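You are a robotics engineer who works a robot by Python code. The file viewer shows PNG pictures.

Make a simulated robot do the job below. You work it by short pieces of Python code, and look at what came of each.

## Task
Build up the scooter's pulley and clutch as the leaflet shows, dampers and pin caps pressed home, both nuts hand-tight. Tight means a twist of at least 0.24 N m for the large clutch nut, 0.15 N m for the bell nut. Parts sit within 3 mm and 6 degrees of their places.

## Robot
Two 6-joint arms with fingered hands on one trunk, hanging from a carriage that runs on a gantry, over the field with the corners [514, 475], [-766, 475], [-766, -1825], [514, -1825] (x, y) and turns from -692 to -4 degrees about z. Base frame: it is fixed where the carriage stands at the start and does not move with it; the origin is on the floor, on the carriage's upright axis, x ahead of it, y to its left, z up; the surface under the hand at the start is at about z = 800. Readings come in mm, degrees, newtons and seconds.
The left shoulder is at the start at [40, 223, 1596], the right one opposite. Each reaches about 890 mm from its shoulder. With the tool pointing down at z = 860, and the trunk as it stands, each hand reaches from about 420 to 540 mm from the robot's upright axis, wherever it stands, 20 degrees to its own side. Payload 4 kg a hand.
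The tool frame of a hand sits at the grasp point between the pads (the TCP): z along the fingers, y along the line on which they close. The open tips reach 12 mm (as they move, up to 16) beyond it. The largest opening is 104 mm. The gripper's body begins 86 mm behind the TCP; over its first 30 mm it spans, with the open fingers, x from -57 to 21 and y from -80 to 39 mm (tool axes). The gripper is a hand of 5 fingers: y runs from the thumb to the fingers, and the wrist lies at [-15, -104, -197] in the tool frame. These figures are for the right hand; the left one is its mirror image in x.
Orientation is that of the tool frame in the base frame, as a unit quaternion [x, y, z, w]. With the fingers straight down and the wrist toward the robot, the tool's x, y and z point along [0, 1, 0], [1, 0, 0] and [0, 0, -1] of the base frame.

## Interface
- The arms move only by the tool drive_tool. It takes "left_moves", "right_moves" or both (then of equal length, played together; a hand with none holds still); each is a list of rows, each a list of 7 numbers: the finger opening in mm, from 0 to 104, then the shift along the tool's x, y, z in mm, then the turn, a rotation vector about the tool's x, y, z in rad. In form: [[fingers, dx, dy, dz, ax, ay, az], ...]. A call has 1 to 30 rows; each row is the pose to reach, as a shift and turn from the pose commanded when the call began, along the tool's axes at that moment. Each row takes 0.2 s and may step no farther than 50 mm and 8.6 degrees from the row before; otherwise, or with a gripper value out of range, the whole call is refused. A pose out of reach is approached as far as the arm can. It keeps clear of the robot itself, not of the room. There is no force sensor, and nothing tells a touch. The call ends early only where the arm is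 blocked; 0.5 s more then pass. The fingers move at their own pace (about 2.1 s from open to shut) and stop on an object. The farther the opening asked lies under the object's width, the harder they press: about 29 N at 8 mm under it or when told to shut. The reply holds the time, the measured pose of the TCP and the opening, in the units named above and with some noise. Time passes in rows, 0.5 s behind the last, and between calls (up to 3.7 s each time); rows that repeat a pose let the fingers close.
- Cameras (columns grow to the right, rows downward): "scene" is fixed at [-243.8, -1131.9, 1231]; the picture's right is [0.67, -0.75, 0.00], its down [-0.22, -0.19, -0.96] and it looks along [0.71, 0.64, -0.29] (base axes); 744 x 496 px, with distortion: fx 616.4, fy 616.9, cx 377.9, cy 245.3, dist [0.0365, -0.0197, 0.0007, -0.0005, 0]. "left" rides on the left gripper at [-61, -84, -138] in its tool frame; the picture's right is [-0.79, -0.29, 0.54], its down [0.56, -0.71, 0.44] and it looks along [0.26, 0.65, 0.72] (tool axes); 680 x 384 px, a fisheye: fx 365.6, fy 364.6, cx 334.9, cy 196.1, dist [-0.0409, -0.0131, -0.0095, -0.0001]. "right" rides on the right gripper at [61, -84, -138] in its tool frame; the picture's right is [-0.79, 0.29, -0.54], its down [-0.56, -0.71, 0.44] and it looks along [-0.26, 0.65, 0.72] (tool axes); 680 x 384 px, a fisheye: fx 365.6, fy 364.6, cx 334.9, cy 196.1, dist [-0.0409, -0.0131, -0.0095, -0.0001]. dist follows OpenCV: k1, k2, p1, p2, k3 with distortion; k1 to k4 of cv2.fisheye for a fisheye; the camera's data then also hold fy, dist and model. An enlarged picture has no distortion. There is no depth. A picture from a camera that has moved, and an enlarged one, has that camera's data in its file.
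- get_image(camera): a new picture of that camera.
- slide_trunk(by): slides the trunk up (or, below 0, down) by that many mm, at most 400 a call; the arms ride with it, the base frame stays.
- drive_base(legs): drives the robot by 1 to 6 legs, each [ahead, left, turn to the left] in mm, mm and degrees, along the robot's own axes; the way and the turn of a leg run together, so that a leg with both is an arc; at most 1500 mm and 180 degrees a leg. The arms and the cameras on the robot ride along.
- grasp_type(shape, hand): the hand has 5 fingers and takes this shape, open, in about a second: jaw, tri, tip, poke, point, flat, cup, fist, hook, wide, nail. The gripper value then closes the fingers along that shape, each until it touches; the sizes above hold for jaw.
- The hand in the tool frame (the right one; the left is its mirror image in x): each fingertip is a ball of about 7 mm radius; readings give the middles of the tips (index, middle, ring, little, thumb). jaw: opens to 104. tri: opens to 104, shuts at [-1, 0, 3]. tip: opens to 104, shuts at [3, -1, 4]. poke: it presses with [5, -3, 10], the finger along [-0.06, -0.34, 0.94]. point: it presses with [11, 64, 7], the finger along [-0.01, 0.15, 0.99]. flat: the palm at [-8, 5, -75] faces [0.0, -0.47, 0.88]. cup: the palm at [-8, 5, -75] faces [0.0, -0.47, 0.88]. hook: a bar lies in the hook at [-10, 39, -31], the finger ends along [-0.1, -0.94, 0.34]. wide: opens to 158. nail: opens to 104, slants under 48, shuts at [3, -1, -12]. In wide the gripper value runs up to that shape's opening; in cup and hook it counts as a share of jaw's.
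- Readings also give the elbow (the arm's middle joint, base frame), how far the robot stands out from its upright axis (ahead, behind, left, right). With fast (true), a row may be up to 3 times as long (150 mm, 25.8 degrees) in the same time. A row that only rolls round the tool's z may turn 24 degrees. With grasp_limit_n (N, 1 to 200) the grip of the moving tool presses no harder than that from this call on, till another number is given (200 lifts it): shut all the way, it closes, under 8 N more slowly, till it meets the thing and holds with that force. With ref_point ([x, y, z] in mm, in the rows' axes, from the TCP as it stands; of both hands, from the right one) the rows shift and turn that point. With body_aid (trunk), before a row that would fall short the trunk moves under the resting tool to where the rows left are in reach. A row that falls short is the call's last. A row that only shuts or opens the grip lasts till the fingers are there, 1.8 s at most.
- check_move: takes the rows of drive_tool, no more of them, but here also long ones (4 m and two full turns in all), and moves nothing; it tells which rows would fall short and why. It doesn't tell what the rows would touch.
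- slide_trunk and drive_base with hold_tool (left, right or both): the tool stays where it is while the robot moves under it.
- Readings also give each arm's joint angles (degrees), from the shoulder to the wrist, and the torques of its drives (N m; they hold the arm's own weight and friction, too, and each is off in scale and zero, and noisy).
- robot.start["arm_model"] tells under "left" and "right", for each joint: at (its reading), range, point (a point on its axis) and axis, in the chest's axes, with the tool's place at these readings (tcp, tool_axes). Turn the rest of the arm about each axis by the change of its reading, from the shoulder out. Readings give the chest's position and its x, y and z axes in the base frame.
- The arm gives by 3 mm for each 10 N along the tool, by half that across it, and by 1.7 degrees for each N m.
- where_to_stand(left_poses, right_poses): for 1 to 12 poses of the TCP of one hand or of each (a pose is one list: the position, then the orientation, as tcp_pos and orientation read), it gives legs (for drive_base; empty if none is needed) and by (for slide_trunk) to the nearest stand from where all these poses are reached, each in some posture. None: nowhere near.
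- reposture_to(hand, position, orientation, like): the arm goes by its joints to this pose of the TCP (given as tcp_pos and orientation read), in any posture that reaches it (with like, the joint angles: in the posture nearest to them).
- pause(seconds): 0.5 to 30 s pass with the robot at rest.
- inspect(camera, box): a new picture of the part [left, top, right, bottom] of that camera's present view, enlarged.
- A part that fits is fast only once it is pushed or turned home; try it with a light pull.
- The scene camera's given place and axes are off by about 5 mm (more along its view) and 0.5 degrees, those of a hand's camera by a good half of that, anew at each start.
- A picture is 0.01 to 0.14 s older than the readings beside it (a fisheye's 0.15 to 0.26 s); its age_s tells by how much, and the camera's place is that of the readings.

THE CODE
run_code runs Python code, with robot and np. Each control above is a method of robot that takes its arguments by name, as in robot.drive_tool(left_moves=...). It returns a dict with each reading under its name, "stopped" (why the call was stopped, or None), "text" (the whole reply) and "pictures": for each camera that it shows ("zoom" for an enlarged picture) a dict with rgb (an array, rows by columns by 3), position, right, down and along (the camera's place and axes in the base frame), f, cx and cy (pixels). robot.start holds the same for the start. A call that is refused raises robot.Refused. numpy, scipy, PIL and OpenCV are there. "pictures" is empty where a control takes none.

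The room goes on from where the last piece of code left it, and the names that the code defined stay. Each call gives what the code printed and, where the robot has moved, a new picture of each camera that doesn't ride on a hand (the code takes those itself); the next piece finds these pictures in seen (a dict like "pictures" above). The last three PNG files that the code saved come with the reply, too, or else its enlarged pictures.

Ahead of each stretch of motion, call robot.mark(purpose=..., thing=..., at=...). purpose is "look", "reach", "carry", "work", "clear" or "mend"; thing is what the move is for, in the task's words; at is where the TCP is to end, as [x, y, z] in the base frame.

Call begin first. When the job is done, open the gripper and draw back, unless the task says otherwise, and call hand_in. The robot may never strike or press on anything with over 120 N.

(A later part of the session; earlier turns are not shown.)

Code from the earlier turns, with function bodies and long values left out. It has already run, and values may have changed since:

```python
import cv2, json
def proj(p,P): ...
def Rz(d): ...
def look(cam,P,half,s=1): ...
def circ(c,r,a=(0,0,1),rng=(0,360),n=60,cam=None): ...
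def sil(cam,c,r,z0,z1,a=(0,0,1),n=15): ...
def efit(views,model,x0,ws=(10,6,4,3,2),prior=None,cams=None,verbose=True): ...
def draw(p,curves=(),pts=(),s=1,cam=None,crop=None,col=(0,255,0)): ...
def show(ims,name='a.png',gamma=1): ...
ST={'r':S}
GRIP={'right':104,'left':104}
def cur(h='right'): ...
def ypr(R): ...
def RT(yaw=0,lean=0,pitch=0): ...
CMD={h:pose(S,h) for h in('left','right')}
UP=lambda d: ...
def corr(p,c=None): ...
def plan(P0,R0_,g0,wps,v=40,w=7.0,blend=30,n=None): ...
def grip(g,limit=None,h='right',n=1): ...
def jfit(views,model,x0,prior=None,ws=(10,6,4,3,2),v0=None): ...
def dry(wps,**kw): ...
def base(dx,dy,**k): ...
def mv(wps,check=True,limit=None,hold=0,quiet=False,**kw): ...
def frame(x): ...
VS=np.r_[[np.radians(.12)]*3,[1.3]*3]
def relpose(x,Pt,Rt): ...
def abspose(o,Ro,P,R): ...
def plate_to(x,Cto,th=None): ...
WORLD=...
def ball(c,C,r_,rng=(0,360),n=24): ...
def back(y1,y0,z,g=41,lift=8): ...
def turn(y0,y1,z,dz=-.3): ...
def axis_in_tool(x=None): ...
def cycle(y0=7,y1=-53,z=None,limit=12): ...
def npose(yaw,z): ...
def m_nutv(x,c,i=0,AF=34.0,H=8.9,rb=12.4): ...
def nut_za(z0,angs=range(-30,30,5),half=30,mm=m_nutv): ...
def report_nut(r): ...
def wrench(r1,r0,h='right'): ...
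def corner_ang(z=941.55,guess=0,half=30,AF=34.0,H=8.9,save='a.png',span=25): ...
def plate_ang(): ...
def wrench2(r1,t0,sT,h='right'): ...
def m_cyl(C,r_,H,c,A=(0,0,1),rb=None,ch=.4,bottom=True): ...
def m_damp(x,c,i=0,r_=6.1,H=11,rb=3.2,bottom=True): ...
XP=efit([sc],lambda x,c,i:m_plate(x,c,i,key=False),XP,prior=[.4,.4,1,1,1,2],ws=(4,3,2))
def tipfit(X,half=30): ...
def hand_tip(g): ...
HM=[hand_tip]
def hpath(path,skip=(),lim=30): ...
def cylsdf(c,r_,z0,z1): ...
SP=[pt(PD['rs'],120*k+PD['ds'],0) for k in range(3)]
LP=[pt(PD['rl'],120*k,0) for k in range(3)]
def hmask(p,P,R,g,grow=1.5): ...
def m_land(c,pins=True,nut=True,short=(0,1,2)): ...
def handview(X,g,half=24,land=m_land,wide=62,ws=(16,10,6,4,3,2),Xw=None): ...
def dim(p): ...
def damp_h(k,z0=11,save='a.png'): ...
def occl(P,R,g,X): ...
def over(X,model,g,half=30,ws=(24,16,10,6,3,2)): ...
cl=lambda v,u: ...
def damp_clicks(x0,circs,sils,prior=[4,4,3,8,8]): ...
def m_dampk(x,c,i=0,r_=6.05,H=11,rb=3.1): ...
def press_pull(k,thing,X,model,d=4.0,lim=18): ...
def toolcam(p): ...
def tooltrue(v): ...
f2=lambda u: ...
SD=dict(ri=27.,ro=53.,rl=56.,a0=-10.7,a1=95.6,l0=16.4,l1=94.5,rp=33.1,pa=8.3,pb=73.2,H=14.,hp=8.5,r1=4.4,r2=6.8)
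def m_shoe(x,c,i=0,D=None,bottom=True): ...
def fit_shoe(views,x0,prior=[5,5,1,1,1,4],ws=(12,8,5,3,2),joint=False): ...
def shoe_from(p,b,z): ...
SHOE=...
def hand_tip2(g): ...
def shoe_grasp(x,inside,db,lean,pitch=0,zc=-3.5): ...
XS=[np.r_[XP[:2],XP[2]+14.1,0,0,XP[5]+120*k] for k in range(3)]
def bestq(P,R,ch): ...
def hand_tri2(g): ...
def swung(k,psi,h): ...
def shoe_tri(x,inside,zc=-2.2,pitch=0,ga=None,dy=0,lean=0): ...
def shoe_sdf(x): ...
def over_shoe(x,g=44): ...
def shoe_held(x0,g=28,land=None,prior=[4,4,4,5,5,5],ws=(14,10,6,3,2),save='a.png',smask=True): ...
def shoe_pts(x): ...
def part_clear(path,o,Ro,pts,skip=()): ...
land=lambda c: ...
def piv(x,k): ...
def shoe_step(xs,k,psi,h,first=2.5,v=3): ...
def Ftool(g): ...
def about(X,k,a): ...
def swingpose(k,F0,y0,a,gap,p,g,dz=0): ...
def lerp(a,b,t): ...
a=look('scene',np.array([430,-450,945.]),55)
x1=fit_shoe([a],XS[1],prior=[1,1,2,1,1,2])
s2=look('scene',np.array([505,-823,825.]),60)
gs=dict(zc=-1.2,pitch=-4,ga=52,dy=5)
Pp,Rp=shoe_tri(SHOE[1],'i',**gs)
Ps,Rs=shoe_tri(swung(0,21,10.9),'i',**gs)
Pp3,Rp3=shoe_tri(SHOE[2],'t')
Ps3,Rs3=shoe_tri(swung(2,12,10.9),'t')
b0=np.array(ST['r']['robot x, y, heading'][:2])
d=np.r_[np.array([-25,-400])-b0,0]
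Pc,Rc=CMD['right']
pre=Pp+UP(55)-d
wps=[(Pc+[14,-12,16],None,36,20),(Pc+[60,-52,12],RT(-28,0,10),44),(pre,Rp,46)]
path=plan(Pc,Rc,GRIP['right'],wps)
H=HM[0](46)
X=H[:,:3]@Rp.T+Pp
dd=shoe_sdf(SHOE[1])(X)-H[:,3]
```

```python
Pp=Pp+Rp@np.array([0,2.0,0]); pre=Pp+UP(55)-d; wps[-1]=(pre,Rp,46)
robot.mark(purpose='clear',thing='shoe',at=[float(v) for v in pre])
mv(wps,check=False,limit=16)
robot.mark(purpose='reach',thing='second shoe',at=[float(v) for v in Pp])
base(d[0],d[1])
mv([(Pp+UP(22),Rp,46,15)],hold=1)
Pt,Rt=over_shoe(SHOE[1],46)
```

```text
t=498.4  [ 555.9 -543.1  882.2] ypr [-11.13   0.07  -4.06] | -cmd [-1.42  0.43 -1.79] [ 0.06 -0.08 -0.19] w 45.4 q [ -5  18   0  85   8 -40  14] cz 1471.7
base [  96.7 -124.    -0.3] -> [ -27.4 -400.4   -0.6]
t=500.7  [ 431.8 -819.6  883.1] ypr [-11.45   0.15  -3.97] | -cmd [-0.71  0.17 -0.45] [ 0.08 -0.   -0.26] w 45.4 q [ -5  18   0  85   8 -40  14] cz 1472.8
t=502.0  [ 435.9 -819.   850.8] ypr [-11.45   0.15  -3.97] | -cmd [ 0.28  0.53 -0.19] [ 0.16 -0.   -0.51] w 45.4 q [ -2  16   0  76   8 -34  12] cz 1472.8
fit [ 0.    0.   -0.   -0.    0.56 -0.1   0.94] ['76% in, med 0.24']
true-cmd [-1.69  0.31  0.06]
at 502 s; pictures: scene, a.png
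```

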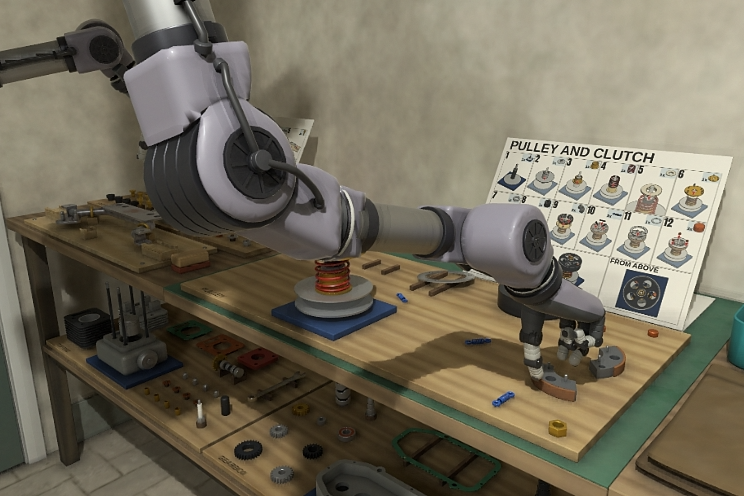

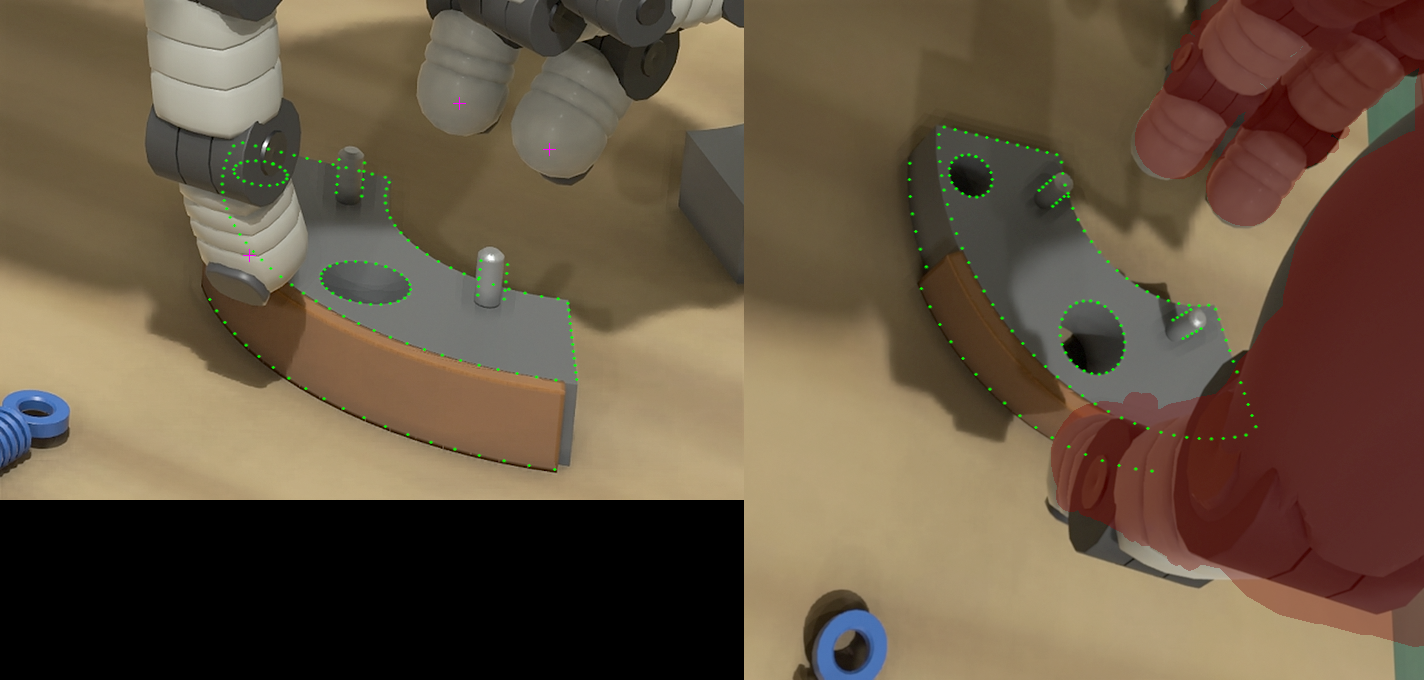

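```python
KEEP={}
KEEP['sp3_h']=look('right',np.array([375,-788,820.]),32); KEEP['sp3_s']=look('scene',np.array([375,-788,820.]),22); KEEP['sp3_vp']=None
bb=look('right',frame(SHOE[1])[2](38,44,3),55); bb['vp']=np.zeros(6); bb['mask']=hmask(bb,*cur(),46,.5); D_=dict(SD,ref=SHOE[1]); jfit([bb],lambda _,c,i:m_shoe(SHOE[1],c,i,D_),[0.],ws=(20,14,8,5,3,2))
for k_ in('position','right','down','along','vp'): KEEP['sp3_h'][k_]=bb[k_]
KEEP['nut_s']=look('scene',np.array([356,-871,822.]),22)
e=Pt-CMD['right'][0]; Pg=Pp-np.r_[e[:2],0]; Pg[2]=828.3
mv([(Pg+UP(15),Rp,46,4),(Pg,Rp,44,6)],blend=2,hold=0)
r=grip(0,limit=16,n=2); print(r['right_grip_width'])
s_=look('scene',frame(SHOE[1])[2](38,44,0),42); b_=look('right',frame(SHOE[1])[2](38,44,0),55)
show([draw(s_,m_shoe(SHOE[1],corr(s_))),b_['rgb']],'a.png',.75)
show([KEEP['sp3_s'],KEEP['sp3_h']],'b.png')
```

```text
fit [ 0.    0.    0.   -0.    0.54 -0.08  1.01] ['74% in, med 0.26']
t=504.4  [ 435.7 -818.8  828.6] ypr [-11.45   0.15  -3.97] | -cmd [-1.61  1.04  0.3 ] [ 0.16 -0.   -0.51] w 44.3 q [  0  15   0  70   8 -30  11] cz 1472.8
t=505.9  [ 435.4 -818.8  828.4] ypr [-11.54   0.16  -3.98] | -cmd [-1.91  1.04  0.1 ] [ 0.16 -0.01 -0.6 ] w 27.6 q [  0  15   0  70   8 -30  11] cz 1472.8
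   tips [[6.7, 21.2, 4.9], [-10.2, 16.9, 2.7]] [-0.8, -23.2, 2.5]
27.6
at 506 s; pictures: scene, a.png, b.png
```

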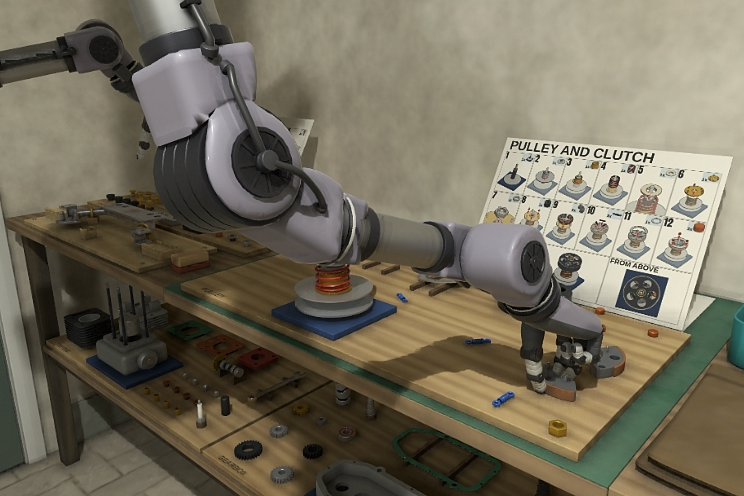

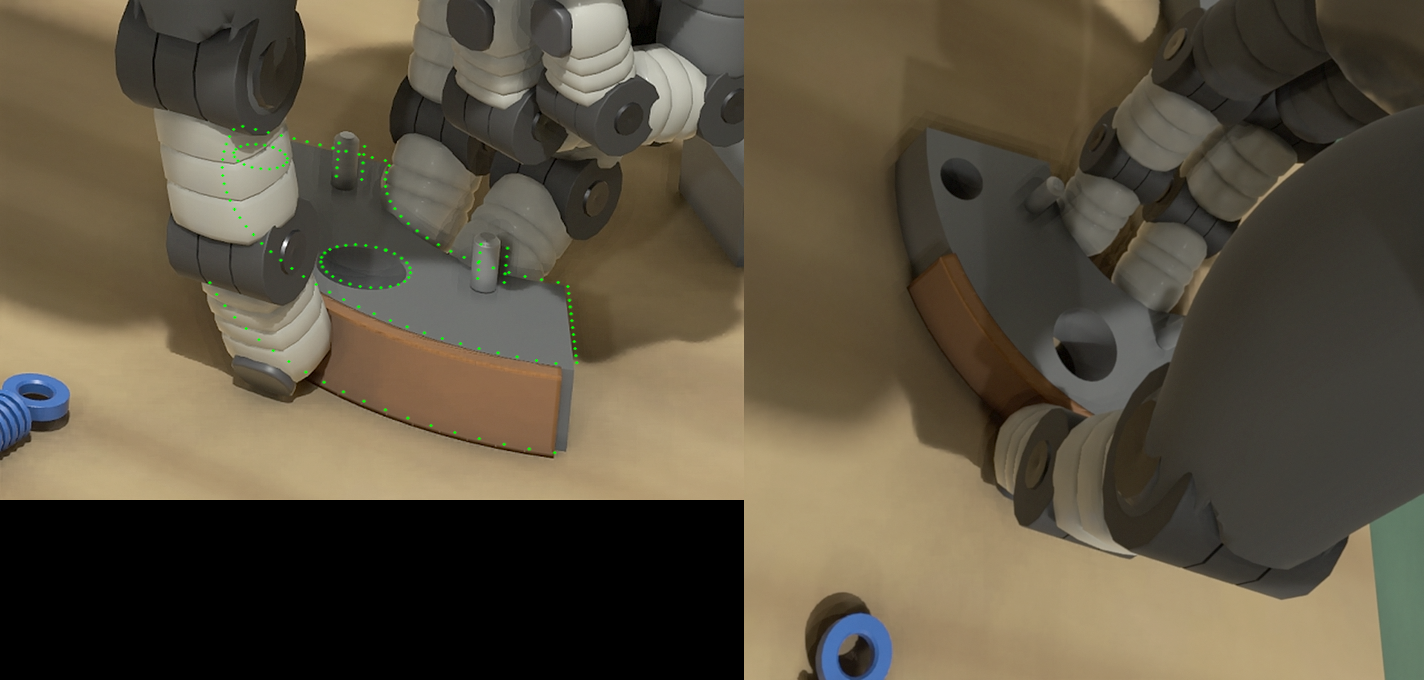

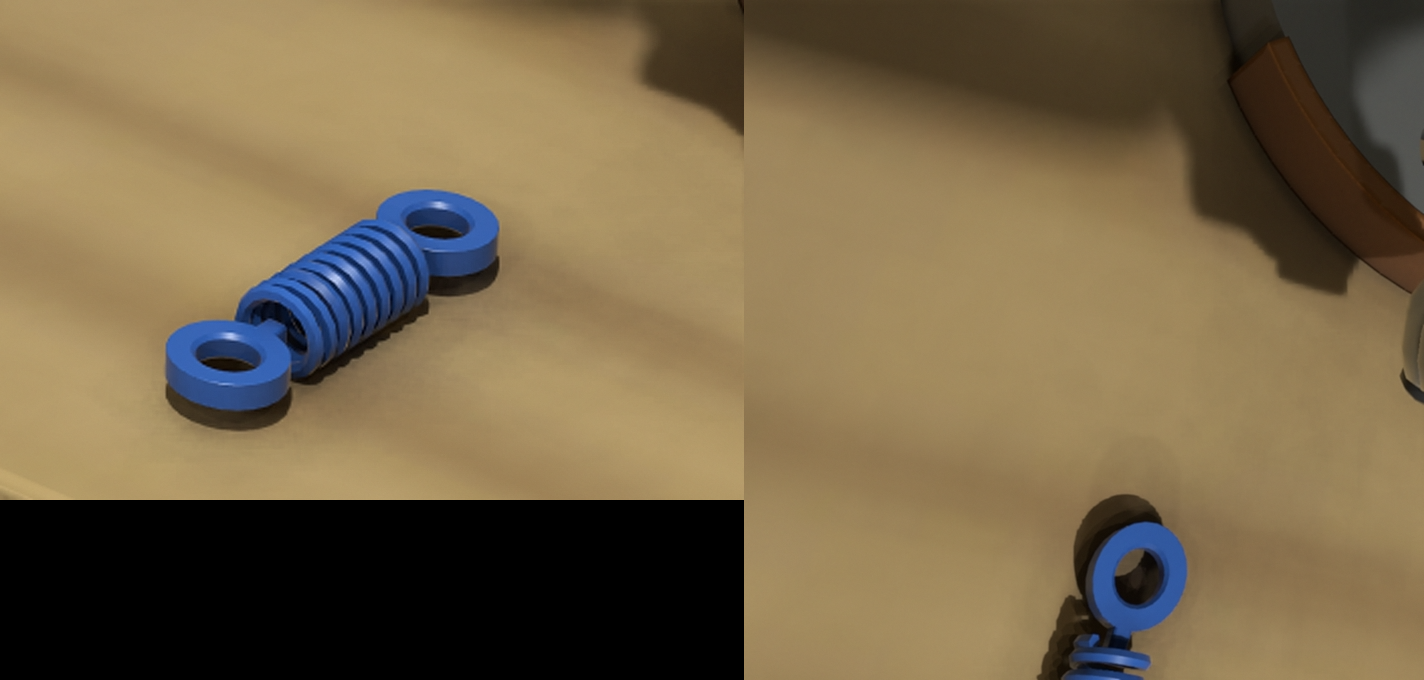

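```python
WORLD.pop('shoe2')
Pc,Rc=CMD['right']; o_,Ro_=relpose(SHOE[1],Pc+np.r_[e[:2],0],Rc)
xt=swung(0,21,42); Ph,Rh=plate_to(SHOE[1]-np.r_[e[:2],0,0,0,0],xt[:3],xt[5]); print(Ph,ypr(Rh))
robot.mark(purpose='carry',thing='second shoe',at=[float(v) for v in Ph+UP(-31)])
pre=Ph-np.array([0,200,0])
mv([(Pc+UP(6),None,0,5),(Pc+[-3,6,40],None,0,18),(pre+[15,-40,-20],Rh,0,32),(pre,Rh,0,30)],w=5)
x0=abspose(o_,Ro_,*CMD['right']); xs,sc,b0=shoe_held(x0); print(xs-x0, ST['r']['right_fingertips'])
```

```text
[ 366.71 -450.17  986.96] [ 9.15 -0.   -4.  ]
t=508.6  [ 366.  -649.4  986.3] ypr [ 8.6  -0.13 -3.89] | -cmd [-0.71  0.77 -0.66] [-0.14  0.09 -0.55] w 24.7 q [-16  -2   0 121   6 -65 -11] cz 1472.8
fit [ 406.22 -649.02  988.7    -0.54    2.21  130.22   -0.      0.     -0.      0.24    0.35    0.38] ['40% in, med 0.37', '8% in, med 0.86']
[-0.57 -0.58 -0.01 -0.54  2.21 -1.93] [[6.7, 21.2, 4.9], [-10.6, 17.1, 4.4], [-27.2, -5.5, -65.4], [-42.4, -7.4, -71.3], [-0.8, -22.4, 3.9]]
at 509 s; pictures: scene, a.png
```

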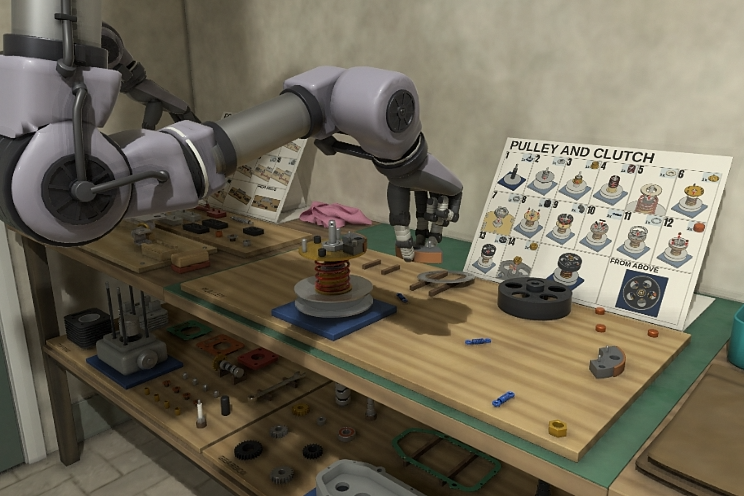

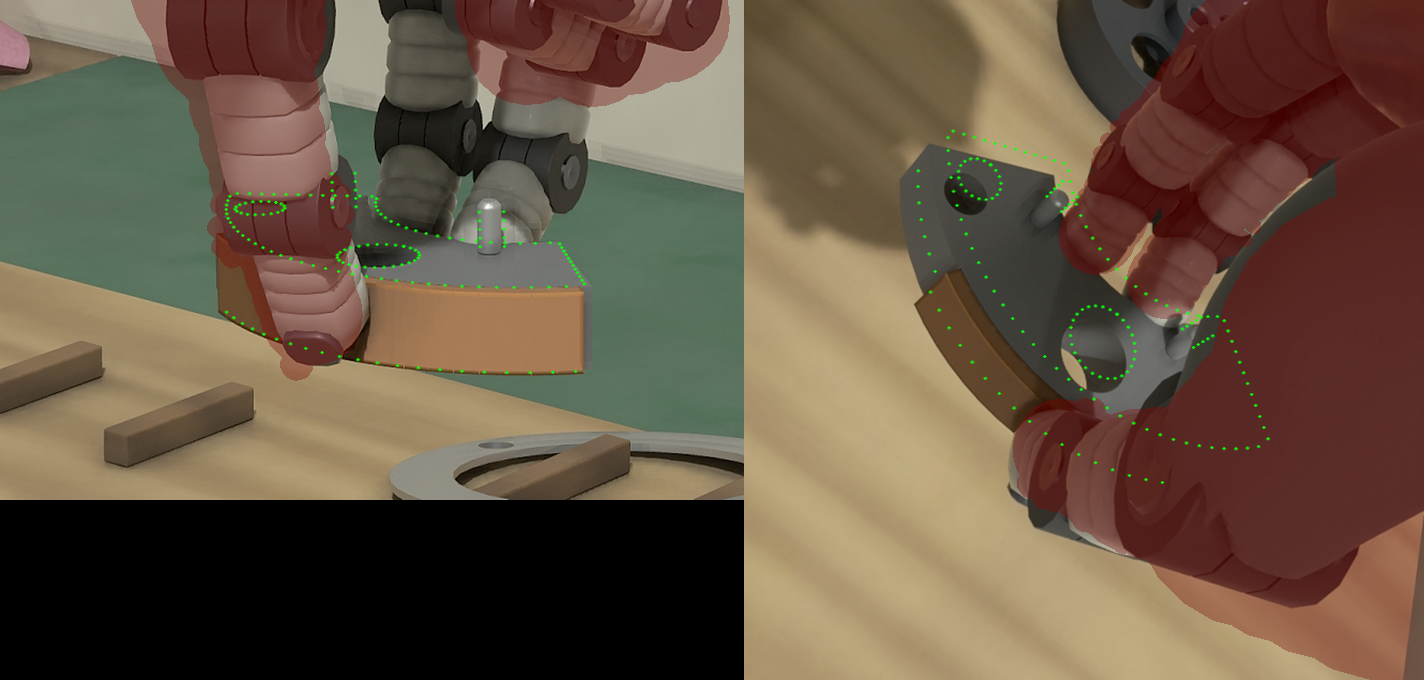

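```python
D_=dict(SD,ref=x0); f_=lambda x,c,i:m_shoe(x,c,i,D_)
b0['vp']=np.zeros(6)
xh=efit([b0],f_,x0+[-2.5,0,0,0,0,0],prior=[4,4,1.5,3,3,4],ws=(24,16,10,6,3,2)); print(xh-x0)
xs=jfit([sc,b0],f_,xh,prior=[4,4,4,5,5,5],ws=(14,10,6,3,2)); print(xs-x0)
show([draw(dim(v),f_(xs,corr(v),0)) for v in(sc,b0)],'a.png',.75)
```

```text
fit [ 403.08 -646.62  987.49    0.22    1.26  132.78] ['59% in, med 0.34']
[-3.71  1.82 -1.21  0.22  1.26  0.64]
fit [ 404.87 -648.32  988.97   -0.2     1.55  132.69    0.      0.     -0.      2.34   -0.52    0.38] ['46% in, med 0.21', '57% in, med 0.34']
[-1.92  0.11  0.26 -0.2   1.55  0.55]
at 509 s; pictures: a.png
```

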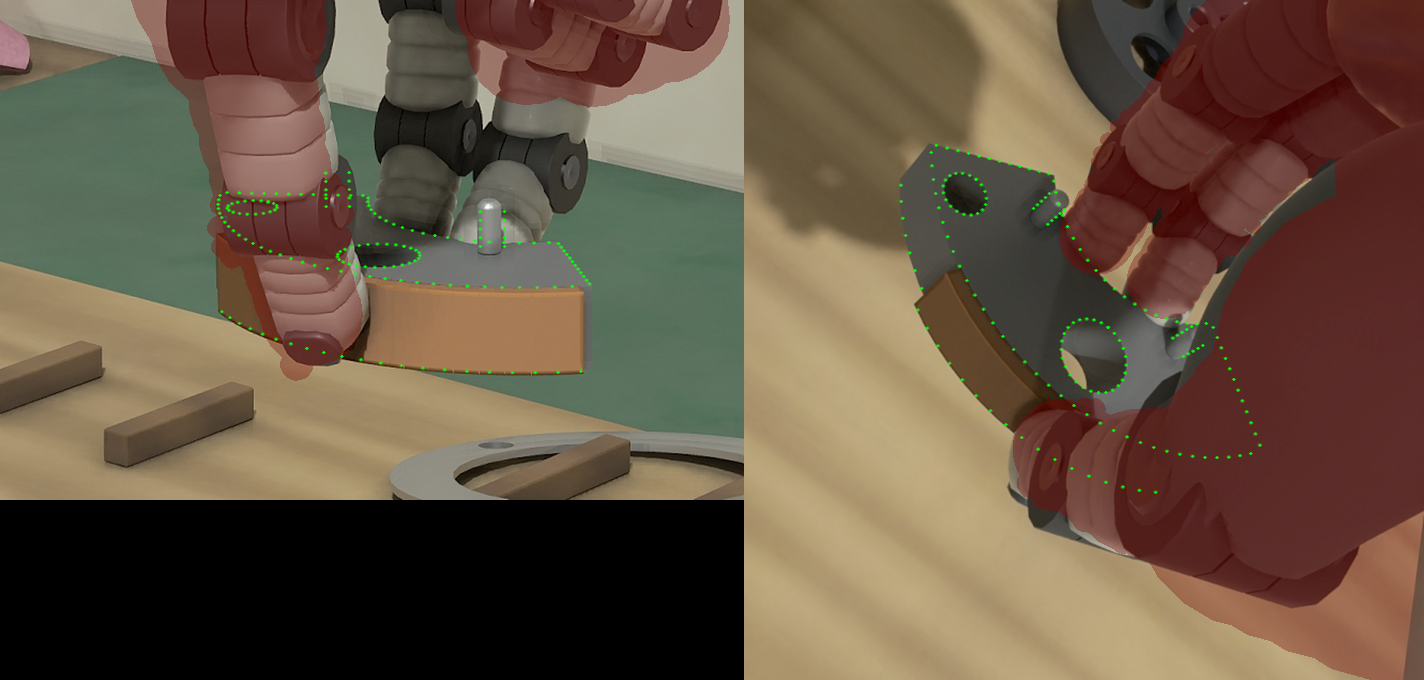

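```python
o_,Ro_=relpose(xs,*CMD['right']); Pt,Rt=tooltrue(b0); ot,Rot_=relpose(xs,Pt,Rt); print('true-cmd',Pt-CMD['right'][0])
def truepose(xt):
    R=Rz(xt[5])@Rot_.T; return xt[:3]-R@ot,R
for psi in(17,19,21,23,25):
    print(psi,hpath([(*truepose(swung(0,psi,h)),25) for h in(42,31,22,16,10.9)],lim=14))
print(hpath([(CMD['right'][0]+[0,y,0],CMD['right'][1],25) for y in range(0,201,10)]))
base(0,200)
x0=abspose(o_,Ro_,*CMD['right']); print(x0, swung(0,21,42))
```

```text
true-cmd [-1.34  0.16  0.38]
17 {'thread': 13.1, 'spindle': -0.2, 'plate': 10.5, 'cnut': 9.5, 'dp0': 7.1}
19 {'thread': 13.9, 'spindle': 0.5, 'plate': 9.9, 'cnut': 10.2, 'dp0': 6.5}
21 {'spindle': 1.4, 'plate': 9.3, 'cnut': 11.0, 'dp0': 6.0}
23 {'spindle': 2.3, 'plate': 8.8, 'cnut': 11.7, 'dp0': 5.6}
25 {'spindle': 3.3, 'plate': 8.4, 'cnut': 12.5, 'dp0': 5.4}
{'spindle': 16.6}
base [ -27.6 -400.9   -0.6] -> [ -26.2 -200.1   -0.3]
t=510.5  [ 369.  -447.6  986.1] ypr [ 8.85 -0.05 -3.82] | -cmd [ 0.44  0.88 -0.43] [-0.04  0.09 -0.15] w 24.6 q [-16  -2   0 121   6 -65 -11] cz 1470.7
[ 406.72 -446.74  988.48   -0.11    1.59  132.54] [ 406.79 -448.43  988.71    0.      0.    132.15]
at 510 s; pictures: scene
```

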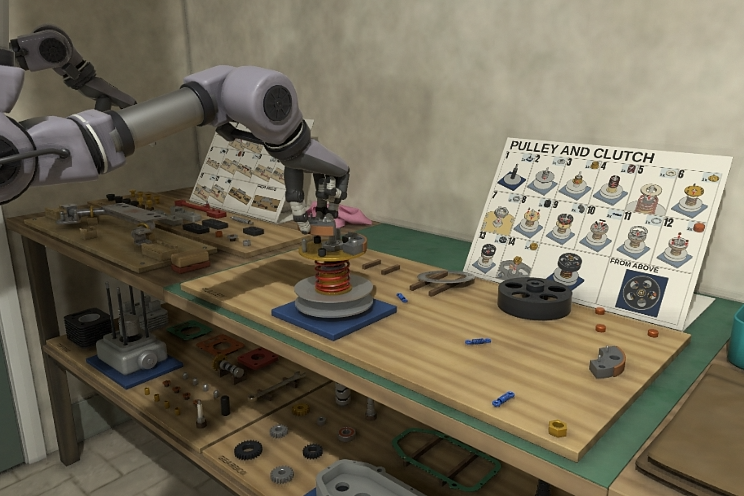

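```python
r,xt=shoe_step(x0,0,23,30,first=3,v=5)
def land1(c): return m_land(c,short=())
xs,sc,b0=shoe_held(xt,land=land1,ws=(20,14,10,6,3,2)); piv(xs,0)
```

```text
t=512.5  [ 368.5 -449.3  973.7] ypr [ 6.35  1.66 -3.75] | -cmd [ 1.15  0.3  -1.08] [ 0.06  0.31 -0.12] w 24.6 q [-17  -1   0 119   6 -62  -8] cz 1470.7
fit [ 0.   -0.    0.    0.    1.92 -0.94  0.67] ['30% in, med 0.72']
fit [ 406.15 -448.6   975.62    0.17   -1.6   131.18] ['47% in, med 0.32', '58% in, med 0.33']
pivot hole - pin [-0.09  0.74 30.  ] tilt [ 0.17 -1.6 ] swing 22.0
at 513 s; pictures: scene, c.png, a.png
```

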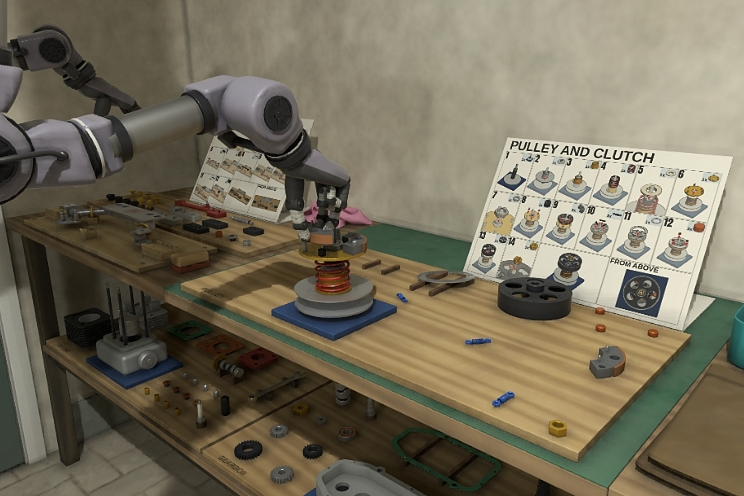

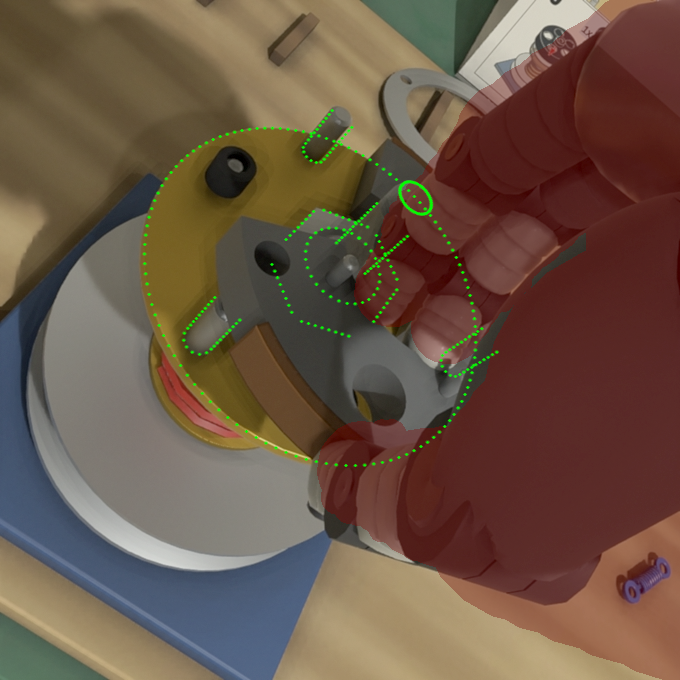

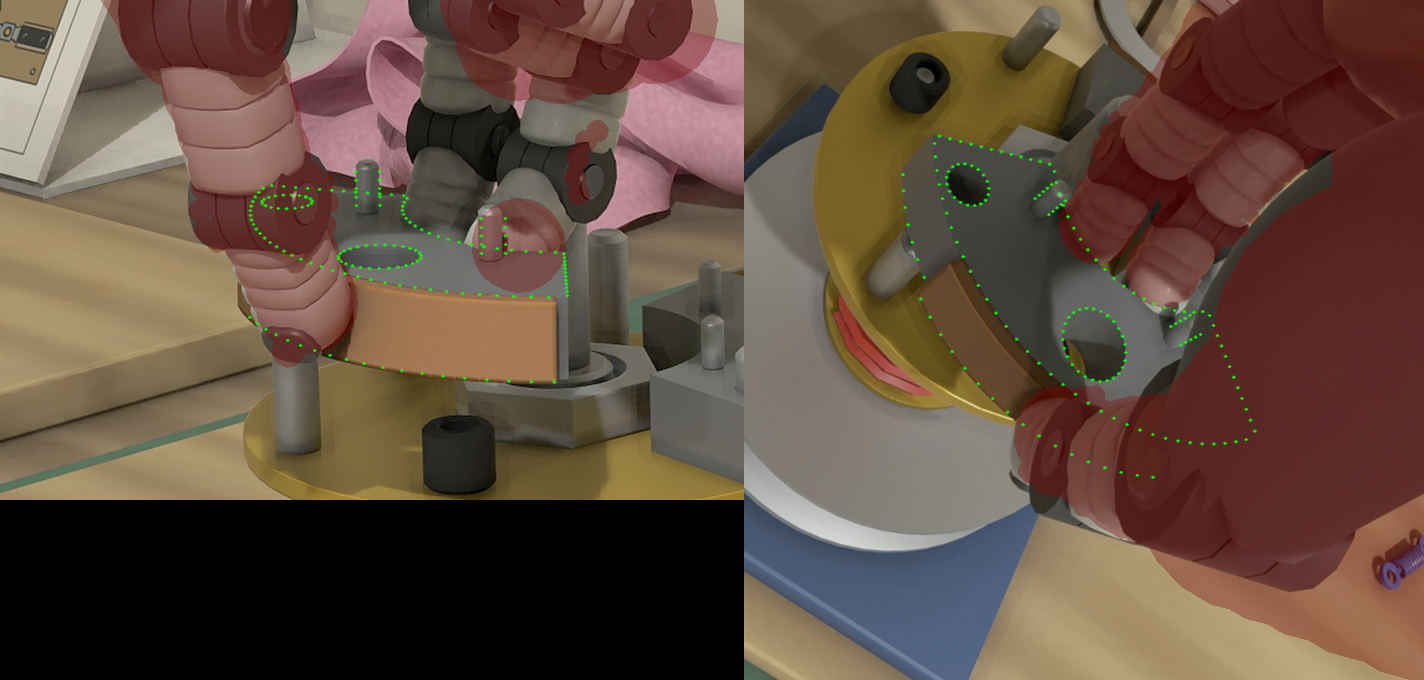

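```python
print(VS)
def shoe_mask(v,x,grow=1.5):
    c=corr(v); C,A,pt=frame(x); m=np.zeros(v['rgb'].shape[:2],np.uint8); ts=np.linspace(SD['a0']-2,SD['a1']+2,12)
    for t0,t1 in zip(ts[:-1],ts[1:]):
        U=proj(c,np.array([pt(r_,t,z) for r_ in(SD['ri']-grow,SD['rl']+grow) for t in(t0,t1) for z in(grow,-14.2-grow)])).astype(np.int32); cv2.fillConvexPoly(m,cv2.convexHull(U),1)
    for a in(SD['pa'],SD['pb']):
        U=proj(c,np.vstack([circ(pt(SD['rp'],a,z),2+grow,A,n=10) for z in(0,9.5)])).astype(np.int32); cv2.fillConvexPoly(m,cv2.convexHull(U),1)
    return m>0
```

```text
[0.  0.  0.  1.3 1.3 1.3]
at 513 s; pictures: none, as the robot has not moved
```

```python
def m_placed(c,ks):
    o=[]
    for k in ks: o+=m_shoe(XS[k],c,0,dict(SD,ref=XS[k]),bottom=False)
    return o
def land_s(c,placed=(1,),damp=(2,)):
    o=[circ(XP[:3],54.93,n=120)]
    for k in range(3):
        if k not in placed: o+=sil(c,LP[k],3.98,1,19,n=12)+[circ(LP[k]+UP(.2),3.98,rng=(-70,70),cam=c,n=8)]
    for k in damp: o+=sil(c,SP[k],6.05,1,10,n=8)+[circ(SP[k]+UP(.8),6.05,rng=(-70,70),cam=c,n=8)]
    return o
def shoe_held2(x0,g=26,placed=(1,),damp=(2,),prior=[4,4,4,3,3,4],ws=(16,10,6,3,2)):
    C,A,pt=frame(x0); X=pt(38,40,-2); sc=look('scene',X,42); w=look('right',X*.5+XP[:3]*.5,62); w['vp']=np.zeros(6)
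    P,R=cur(); hm=hmask(w,P,R,g); w['mask']=hm|shoe_mask(w,x0,3)
    jfit([w],lambda x,c,i:land_s(c,placed,damp),[0.],ws=(16,10,6,4,3,2)); im=draw(dim(w),land_s(corr(w),placed,damp))
    Pt,Rt=tooltrue(w); print('true-cmd',Pt-CMD['right'][0],ypr(Rt)); w['mask']=hmask(w,Pt-Rt@[.3,-1.9,-.3],Rt,g,.5)
    c=corr(sc); H=HM[0](g); H=H[H[:,2]>-100]; Y=H[:,:3]@Rt.T+Pt; m=np.zeros(sc['rgb'].shape[:2],np.uint8); dX=np.linalg.norm(X-c['position'])
    for y_,r_ in zip(Y,H[:,3]):
        if np.linalg.norm(y_-c['position'])<dX+5: cv2.fillConvexPoly(m,proj(c,ball(c,y_,r_+.8)).astype(np.int32),1)
    sc['mask']=m>0; D=dict(SD,ref=x0); f=lambda x,c,i:m_shoe(x,c,i,D)
    xh=efit([w],f,x0,prior=prior,ws=ws); x=efit([sc,w],f,xh,prior=prior,ws=(10,6,3,2))
    show(im,'c.png',.75); show([draw(dim(v),f(x,corr(v),0)) for v in(sc,w)],'a.png',.75); return x,sc,w
xs,sc,w=shoe_held2(xs); piv(xs,0)
```

```text
fit [ 0.   -0.    0.    0.    2.76 -0.58 -1.34] ['51% in, med 0.53']
true-cmd [-2.13  0.09  1.21] [ 6.15  1.89 -3.73]
fit [ 404.85 -449.15  977.14    0.12   -1.88  131.16] ['54% in, med 0.24']
fit [ 405.55 -449.31  976.39   -0.3    -1.96  131.17] ['40% in, med 0.54', '50% in, med 0.45']
pivot hole - pin [-0.56  0.12 30.74] tilt [-0.3  -1.96] swing 22.0
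at 513 s; pictures: c.png, a.png
```

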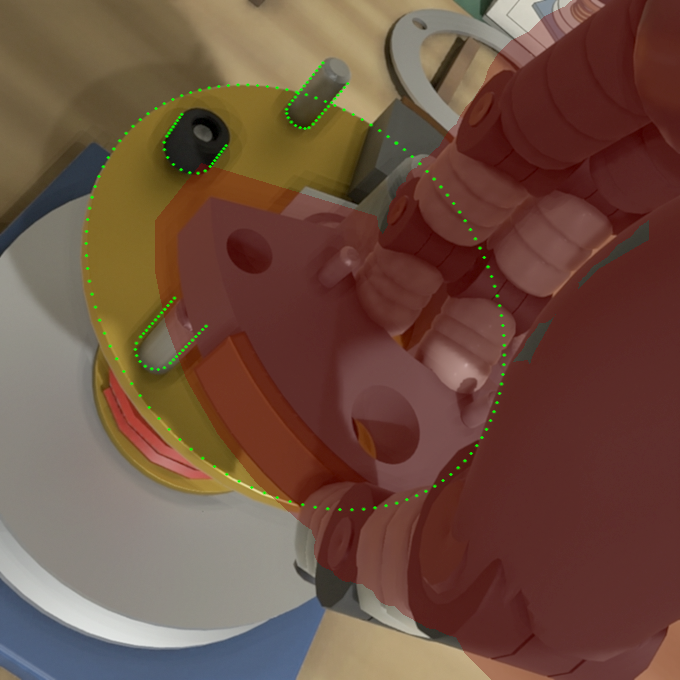

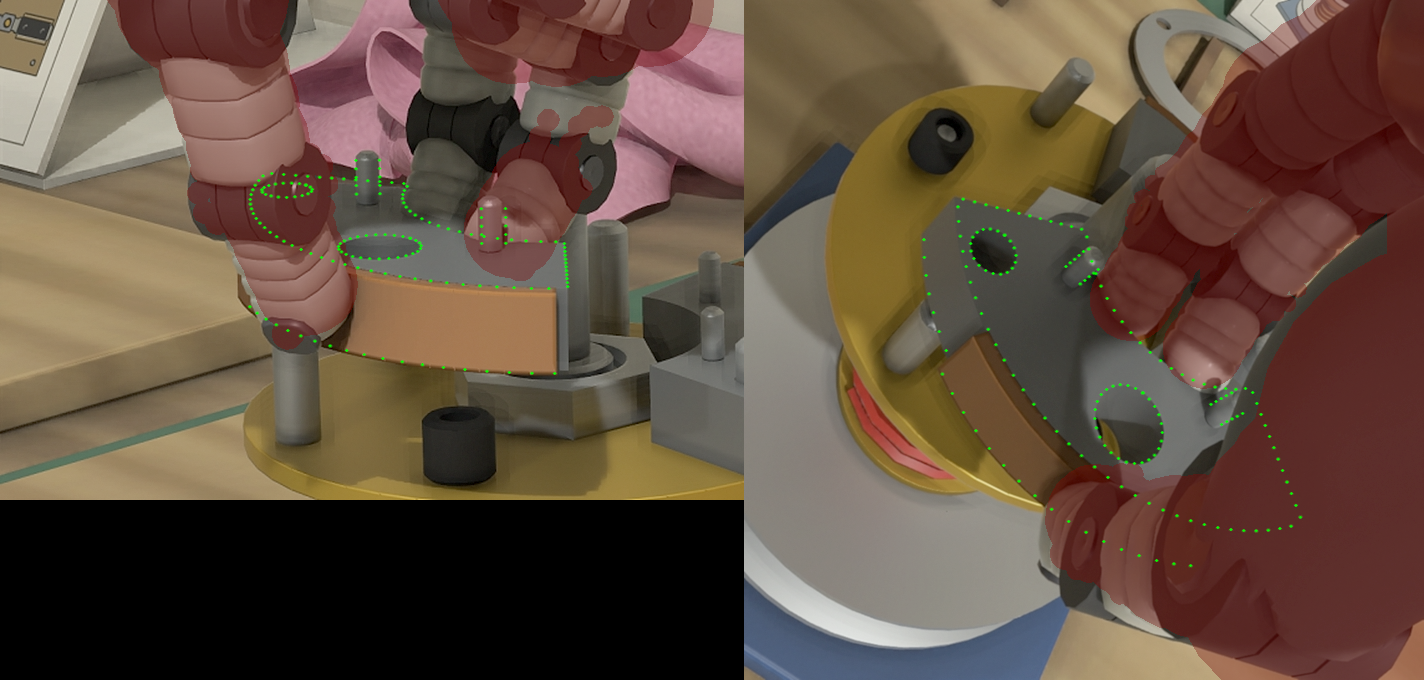

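```python
def keep_vis(v,curves,mask):
    c=corr(v); out=[]; Hh,Ww=mask.shape
    for Cv in curves:
        U=np.round(proj(c,Cv)).astype(int); ok=(U[:,0]>2)&(U[:,0]<Ww-3)&(U[:,1]>2)&(U[:,1]<Hh-3); ok[ok]&=~mask[U[ok,1],U[ok,0]]; cur_=[]
        for p,k in zip(Cv,ok):
            if k: cur_.append(p)
            else:
                if len(cur_)>2: out.append(np.array(cur_))
                cur_=[]
        if len(cur_)>2: out.append(np.array(cur_))
    return out
def joint_shoe(sc,w,x0,placed,damp,prior=[4,4,4,3,3,4]):
    L=keep_vis(w,land_s(corr(w),placed,damp),w['mask']|shoe_mask(w,x0,2)); D=dict(SD,ref=x0); f=lambda x,c,i:m_shoe(x,c,i,D)+(L if i==1 else [])
    v0=w['vp'].copy(); w['vp']=np.zeros(6); x=jfit([sc,w],f,x0,prior=prior,ws=(8,6,4,3,2),v0=v0)
    Pt,Rt=tooltrue(w); print('true-cmd',Pt-CMD['right'][0],ypr(Rt))
    show([draw(dim(v),f(x,corr(v),i)) for i,v in enumerate((sc,w))],'a.png',.75); return x
xs=joint_shoe(sc,w,xs,(1,),(2,)); piv(xs,0)
Pt,Rt=tooltrue(w); ot,Rot_=relpose(xs,Pt,Rt)
for psi in(21,23,25): print(psi,hpath([(*truepose(swung(0,psi,h)),25) for h in(31,22,16,10.9)],lim=14))
```

```text
fit [ 405.57 -449.24  976.15   -0.13   -1.77  131.16    0.      0.      0.      2.41   -0.34   -0.77] ['48% in, med 0.48', '64% in, med 0.50']
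true-cmd [-1.84  0.15  0.6 ] [ 6.11  1.92 -3.8 ]
pivot hole - pin [-0.58  0.15 30.48] tilt [-0.13 -1.77] swing 22.0
21 {'spindle': 1.6, 'plate': 9.8, 'cnut': 11.6, 'dp0': 6.7}
23 {'spindle': 2.5, 'plate': 9.4, 'cnut': 12.4, 'dp0': 6.4}
25 {'spindle': 3.5, 'plate': 9.1, 'cnut': 13.2, 'dp0': 6.0}
at 513 s; pictures: a.png
```

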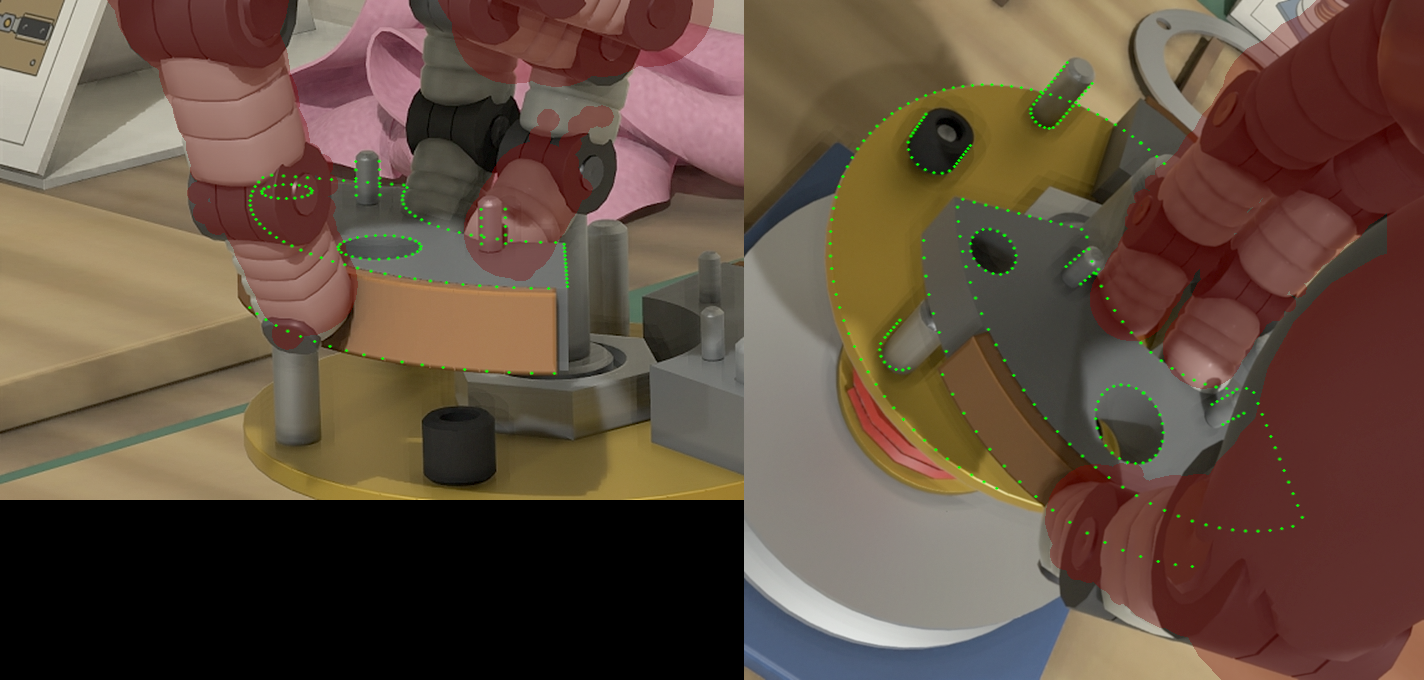

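```python
xs_=xs.copy(); xs_[3:5]*=.8
r,xt=shoe_step(xs_,0,22.5,22.8,first=1.5,v=3)
xs,sc,w=shoe_held2(xt); xs=joint_shoe(sc,w,xs,(1,),(2,)); piv(xs,0)
```

```text
t=513.9  [ 367.4 -448.5  968.2] ypr [ 6.16  0.12 -3.74] | -cmd [-0.23  0.81 -0.01] [-0.05  0.05  0.08] w 24.7 q [-17  -2   0 118   4 -61  -8] cz 1470.7
fit [ 0.   -0.    0.    0.    2.96 -0.78 -0.81] ['49% in, med 0.56']
true-cmd [-1.83 -1.04  1.55] [ 5.89  0.34 -3.79]
fit [ 405.2  -450.15  971.01    0.33   -0.45  130.74] ['57% in, med 0.25']
fit [ 405.89 -450.91  969.9     0.22    0.16  129.77] ['38% in, med 0.45', '40% in, med 0.45']
fit [ 405.86 -450.47  970.02    0.03    0.09  130.13    0.      0.      0.      2.31   -0.64   -0.03] ['42% in, med 0.36', '63% in, med 0.42']
true-cmd [-1.45 -0.86  0.72] [ 5.77  0.38 -3.9 ]
pivot hole - pin [ 0.31 -0.97 23.27] tilt [0.03 0.09] swing 23.0
at 514 s; pictures: scene, c.png, a.png
```

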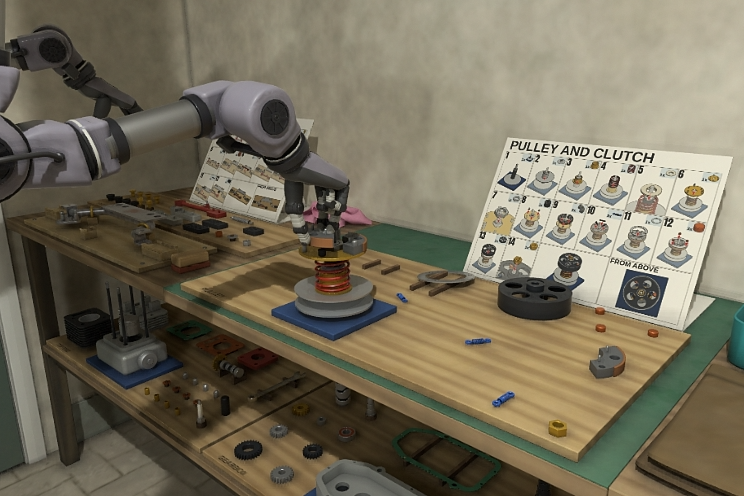

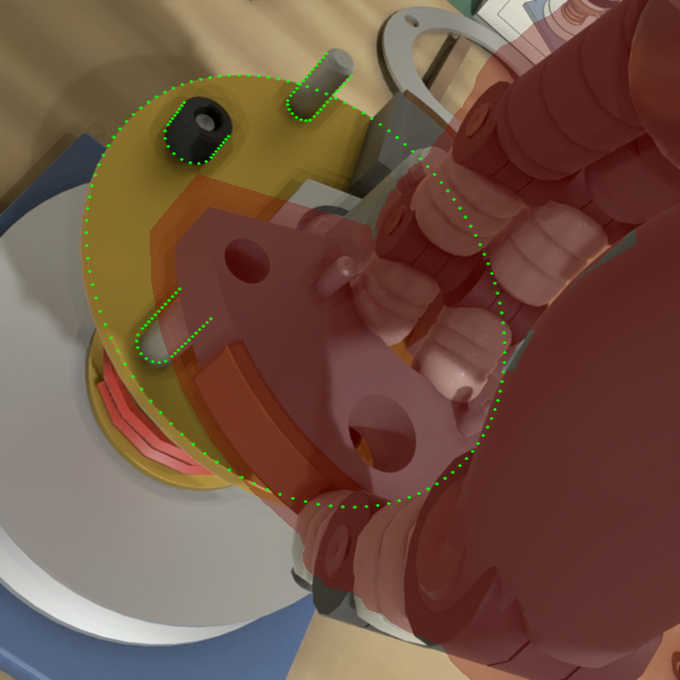

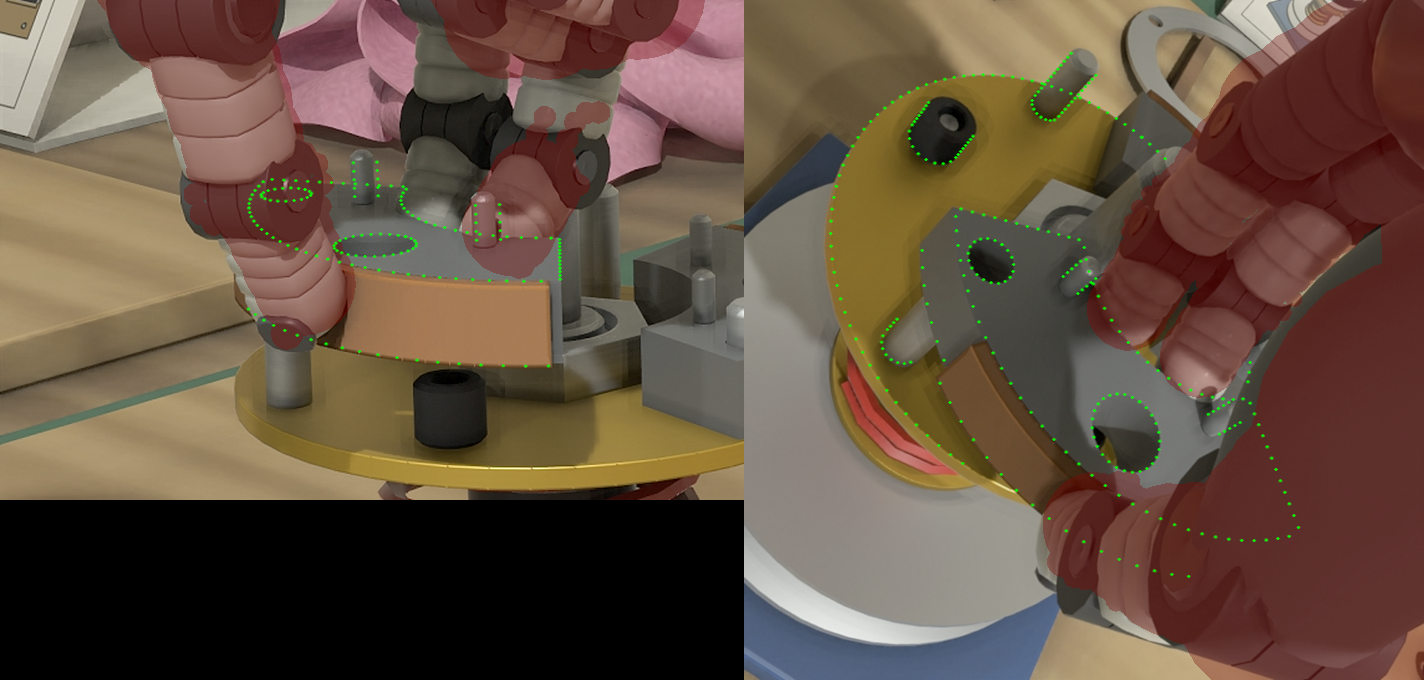

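```python
xs_=xs+np.array([-.2,.3,0,0,0,0]); xs_[3:5]=0
r,xt=shoe_step(xs_,0,22.5,11.2,first=1.0,v=2.5)
xs,sc,w=shoe_held2(xt); xs=joint_shoe(sc,w,xs,(1,),(2,)); piv(xs,0); print(r['right_fingertips'], r['right_joint torques'])
```

```text
t=516.1  [ 368.8 -449.8  957.8] ypr [ 6.39  0.43 -3.92] | -cmd [ 0.96 -1.07  1.7 ] [ 0.27 -0.1  -0.18] w 25.1 q [-17  -2   0 116   4 -59  -9] cz 1470.7
fit [ 0.   -0.    0.    0.    2.29 -0.74 -0.52] ['30% in, med 0.73']
true-cmd [-1.31 -2.54  2.54] [ 6.24  0.48 -3.87]
fit [ 404.06 -446.99  962.88   -0.13    2.9   134.  ] ['18% in, med 0.61']
fit [ 404.58 -446.05  962.02    0.91    2.32  134.61] ['9% in, med 0.80', '19% in, med 0.74']
fit [ 404.26 -446.58  962.08    1.2     2.48  134.05   -0.      0.      0.      2.48   -0.77   -1.34] ['9% in, med 0.69', '38% in, med 0.65']
true-cmd [-1.91 -2.61  3.18] [ 6.15  0.51 -3.87]
pivot hole - pin [-3.95  0.17 14.61] tilt [1.2  2.48] swing 19.1
[[7.7, 19.8, 4.3], [-10.6, 17.1, 4.4], [-27.2, -5.5, -65.4], [-42.4, -7.4, -71.3], [-0.8, -22.4, 3.9]] [4.58, 0.21, 0.0, 7.19, -0.16, 0.42, -0.14]
at 516 s; pictures: scene, c.png, a.png
```

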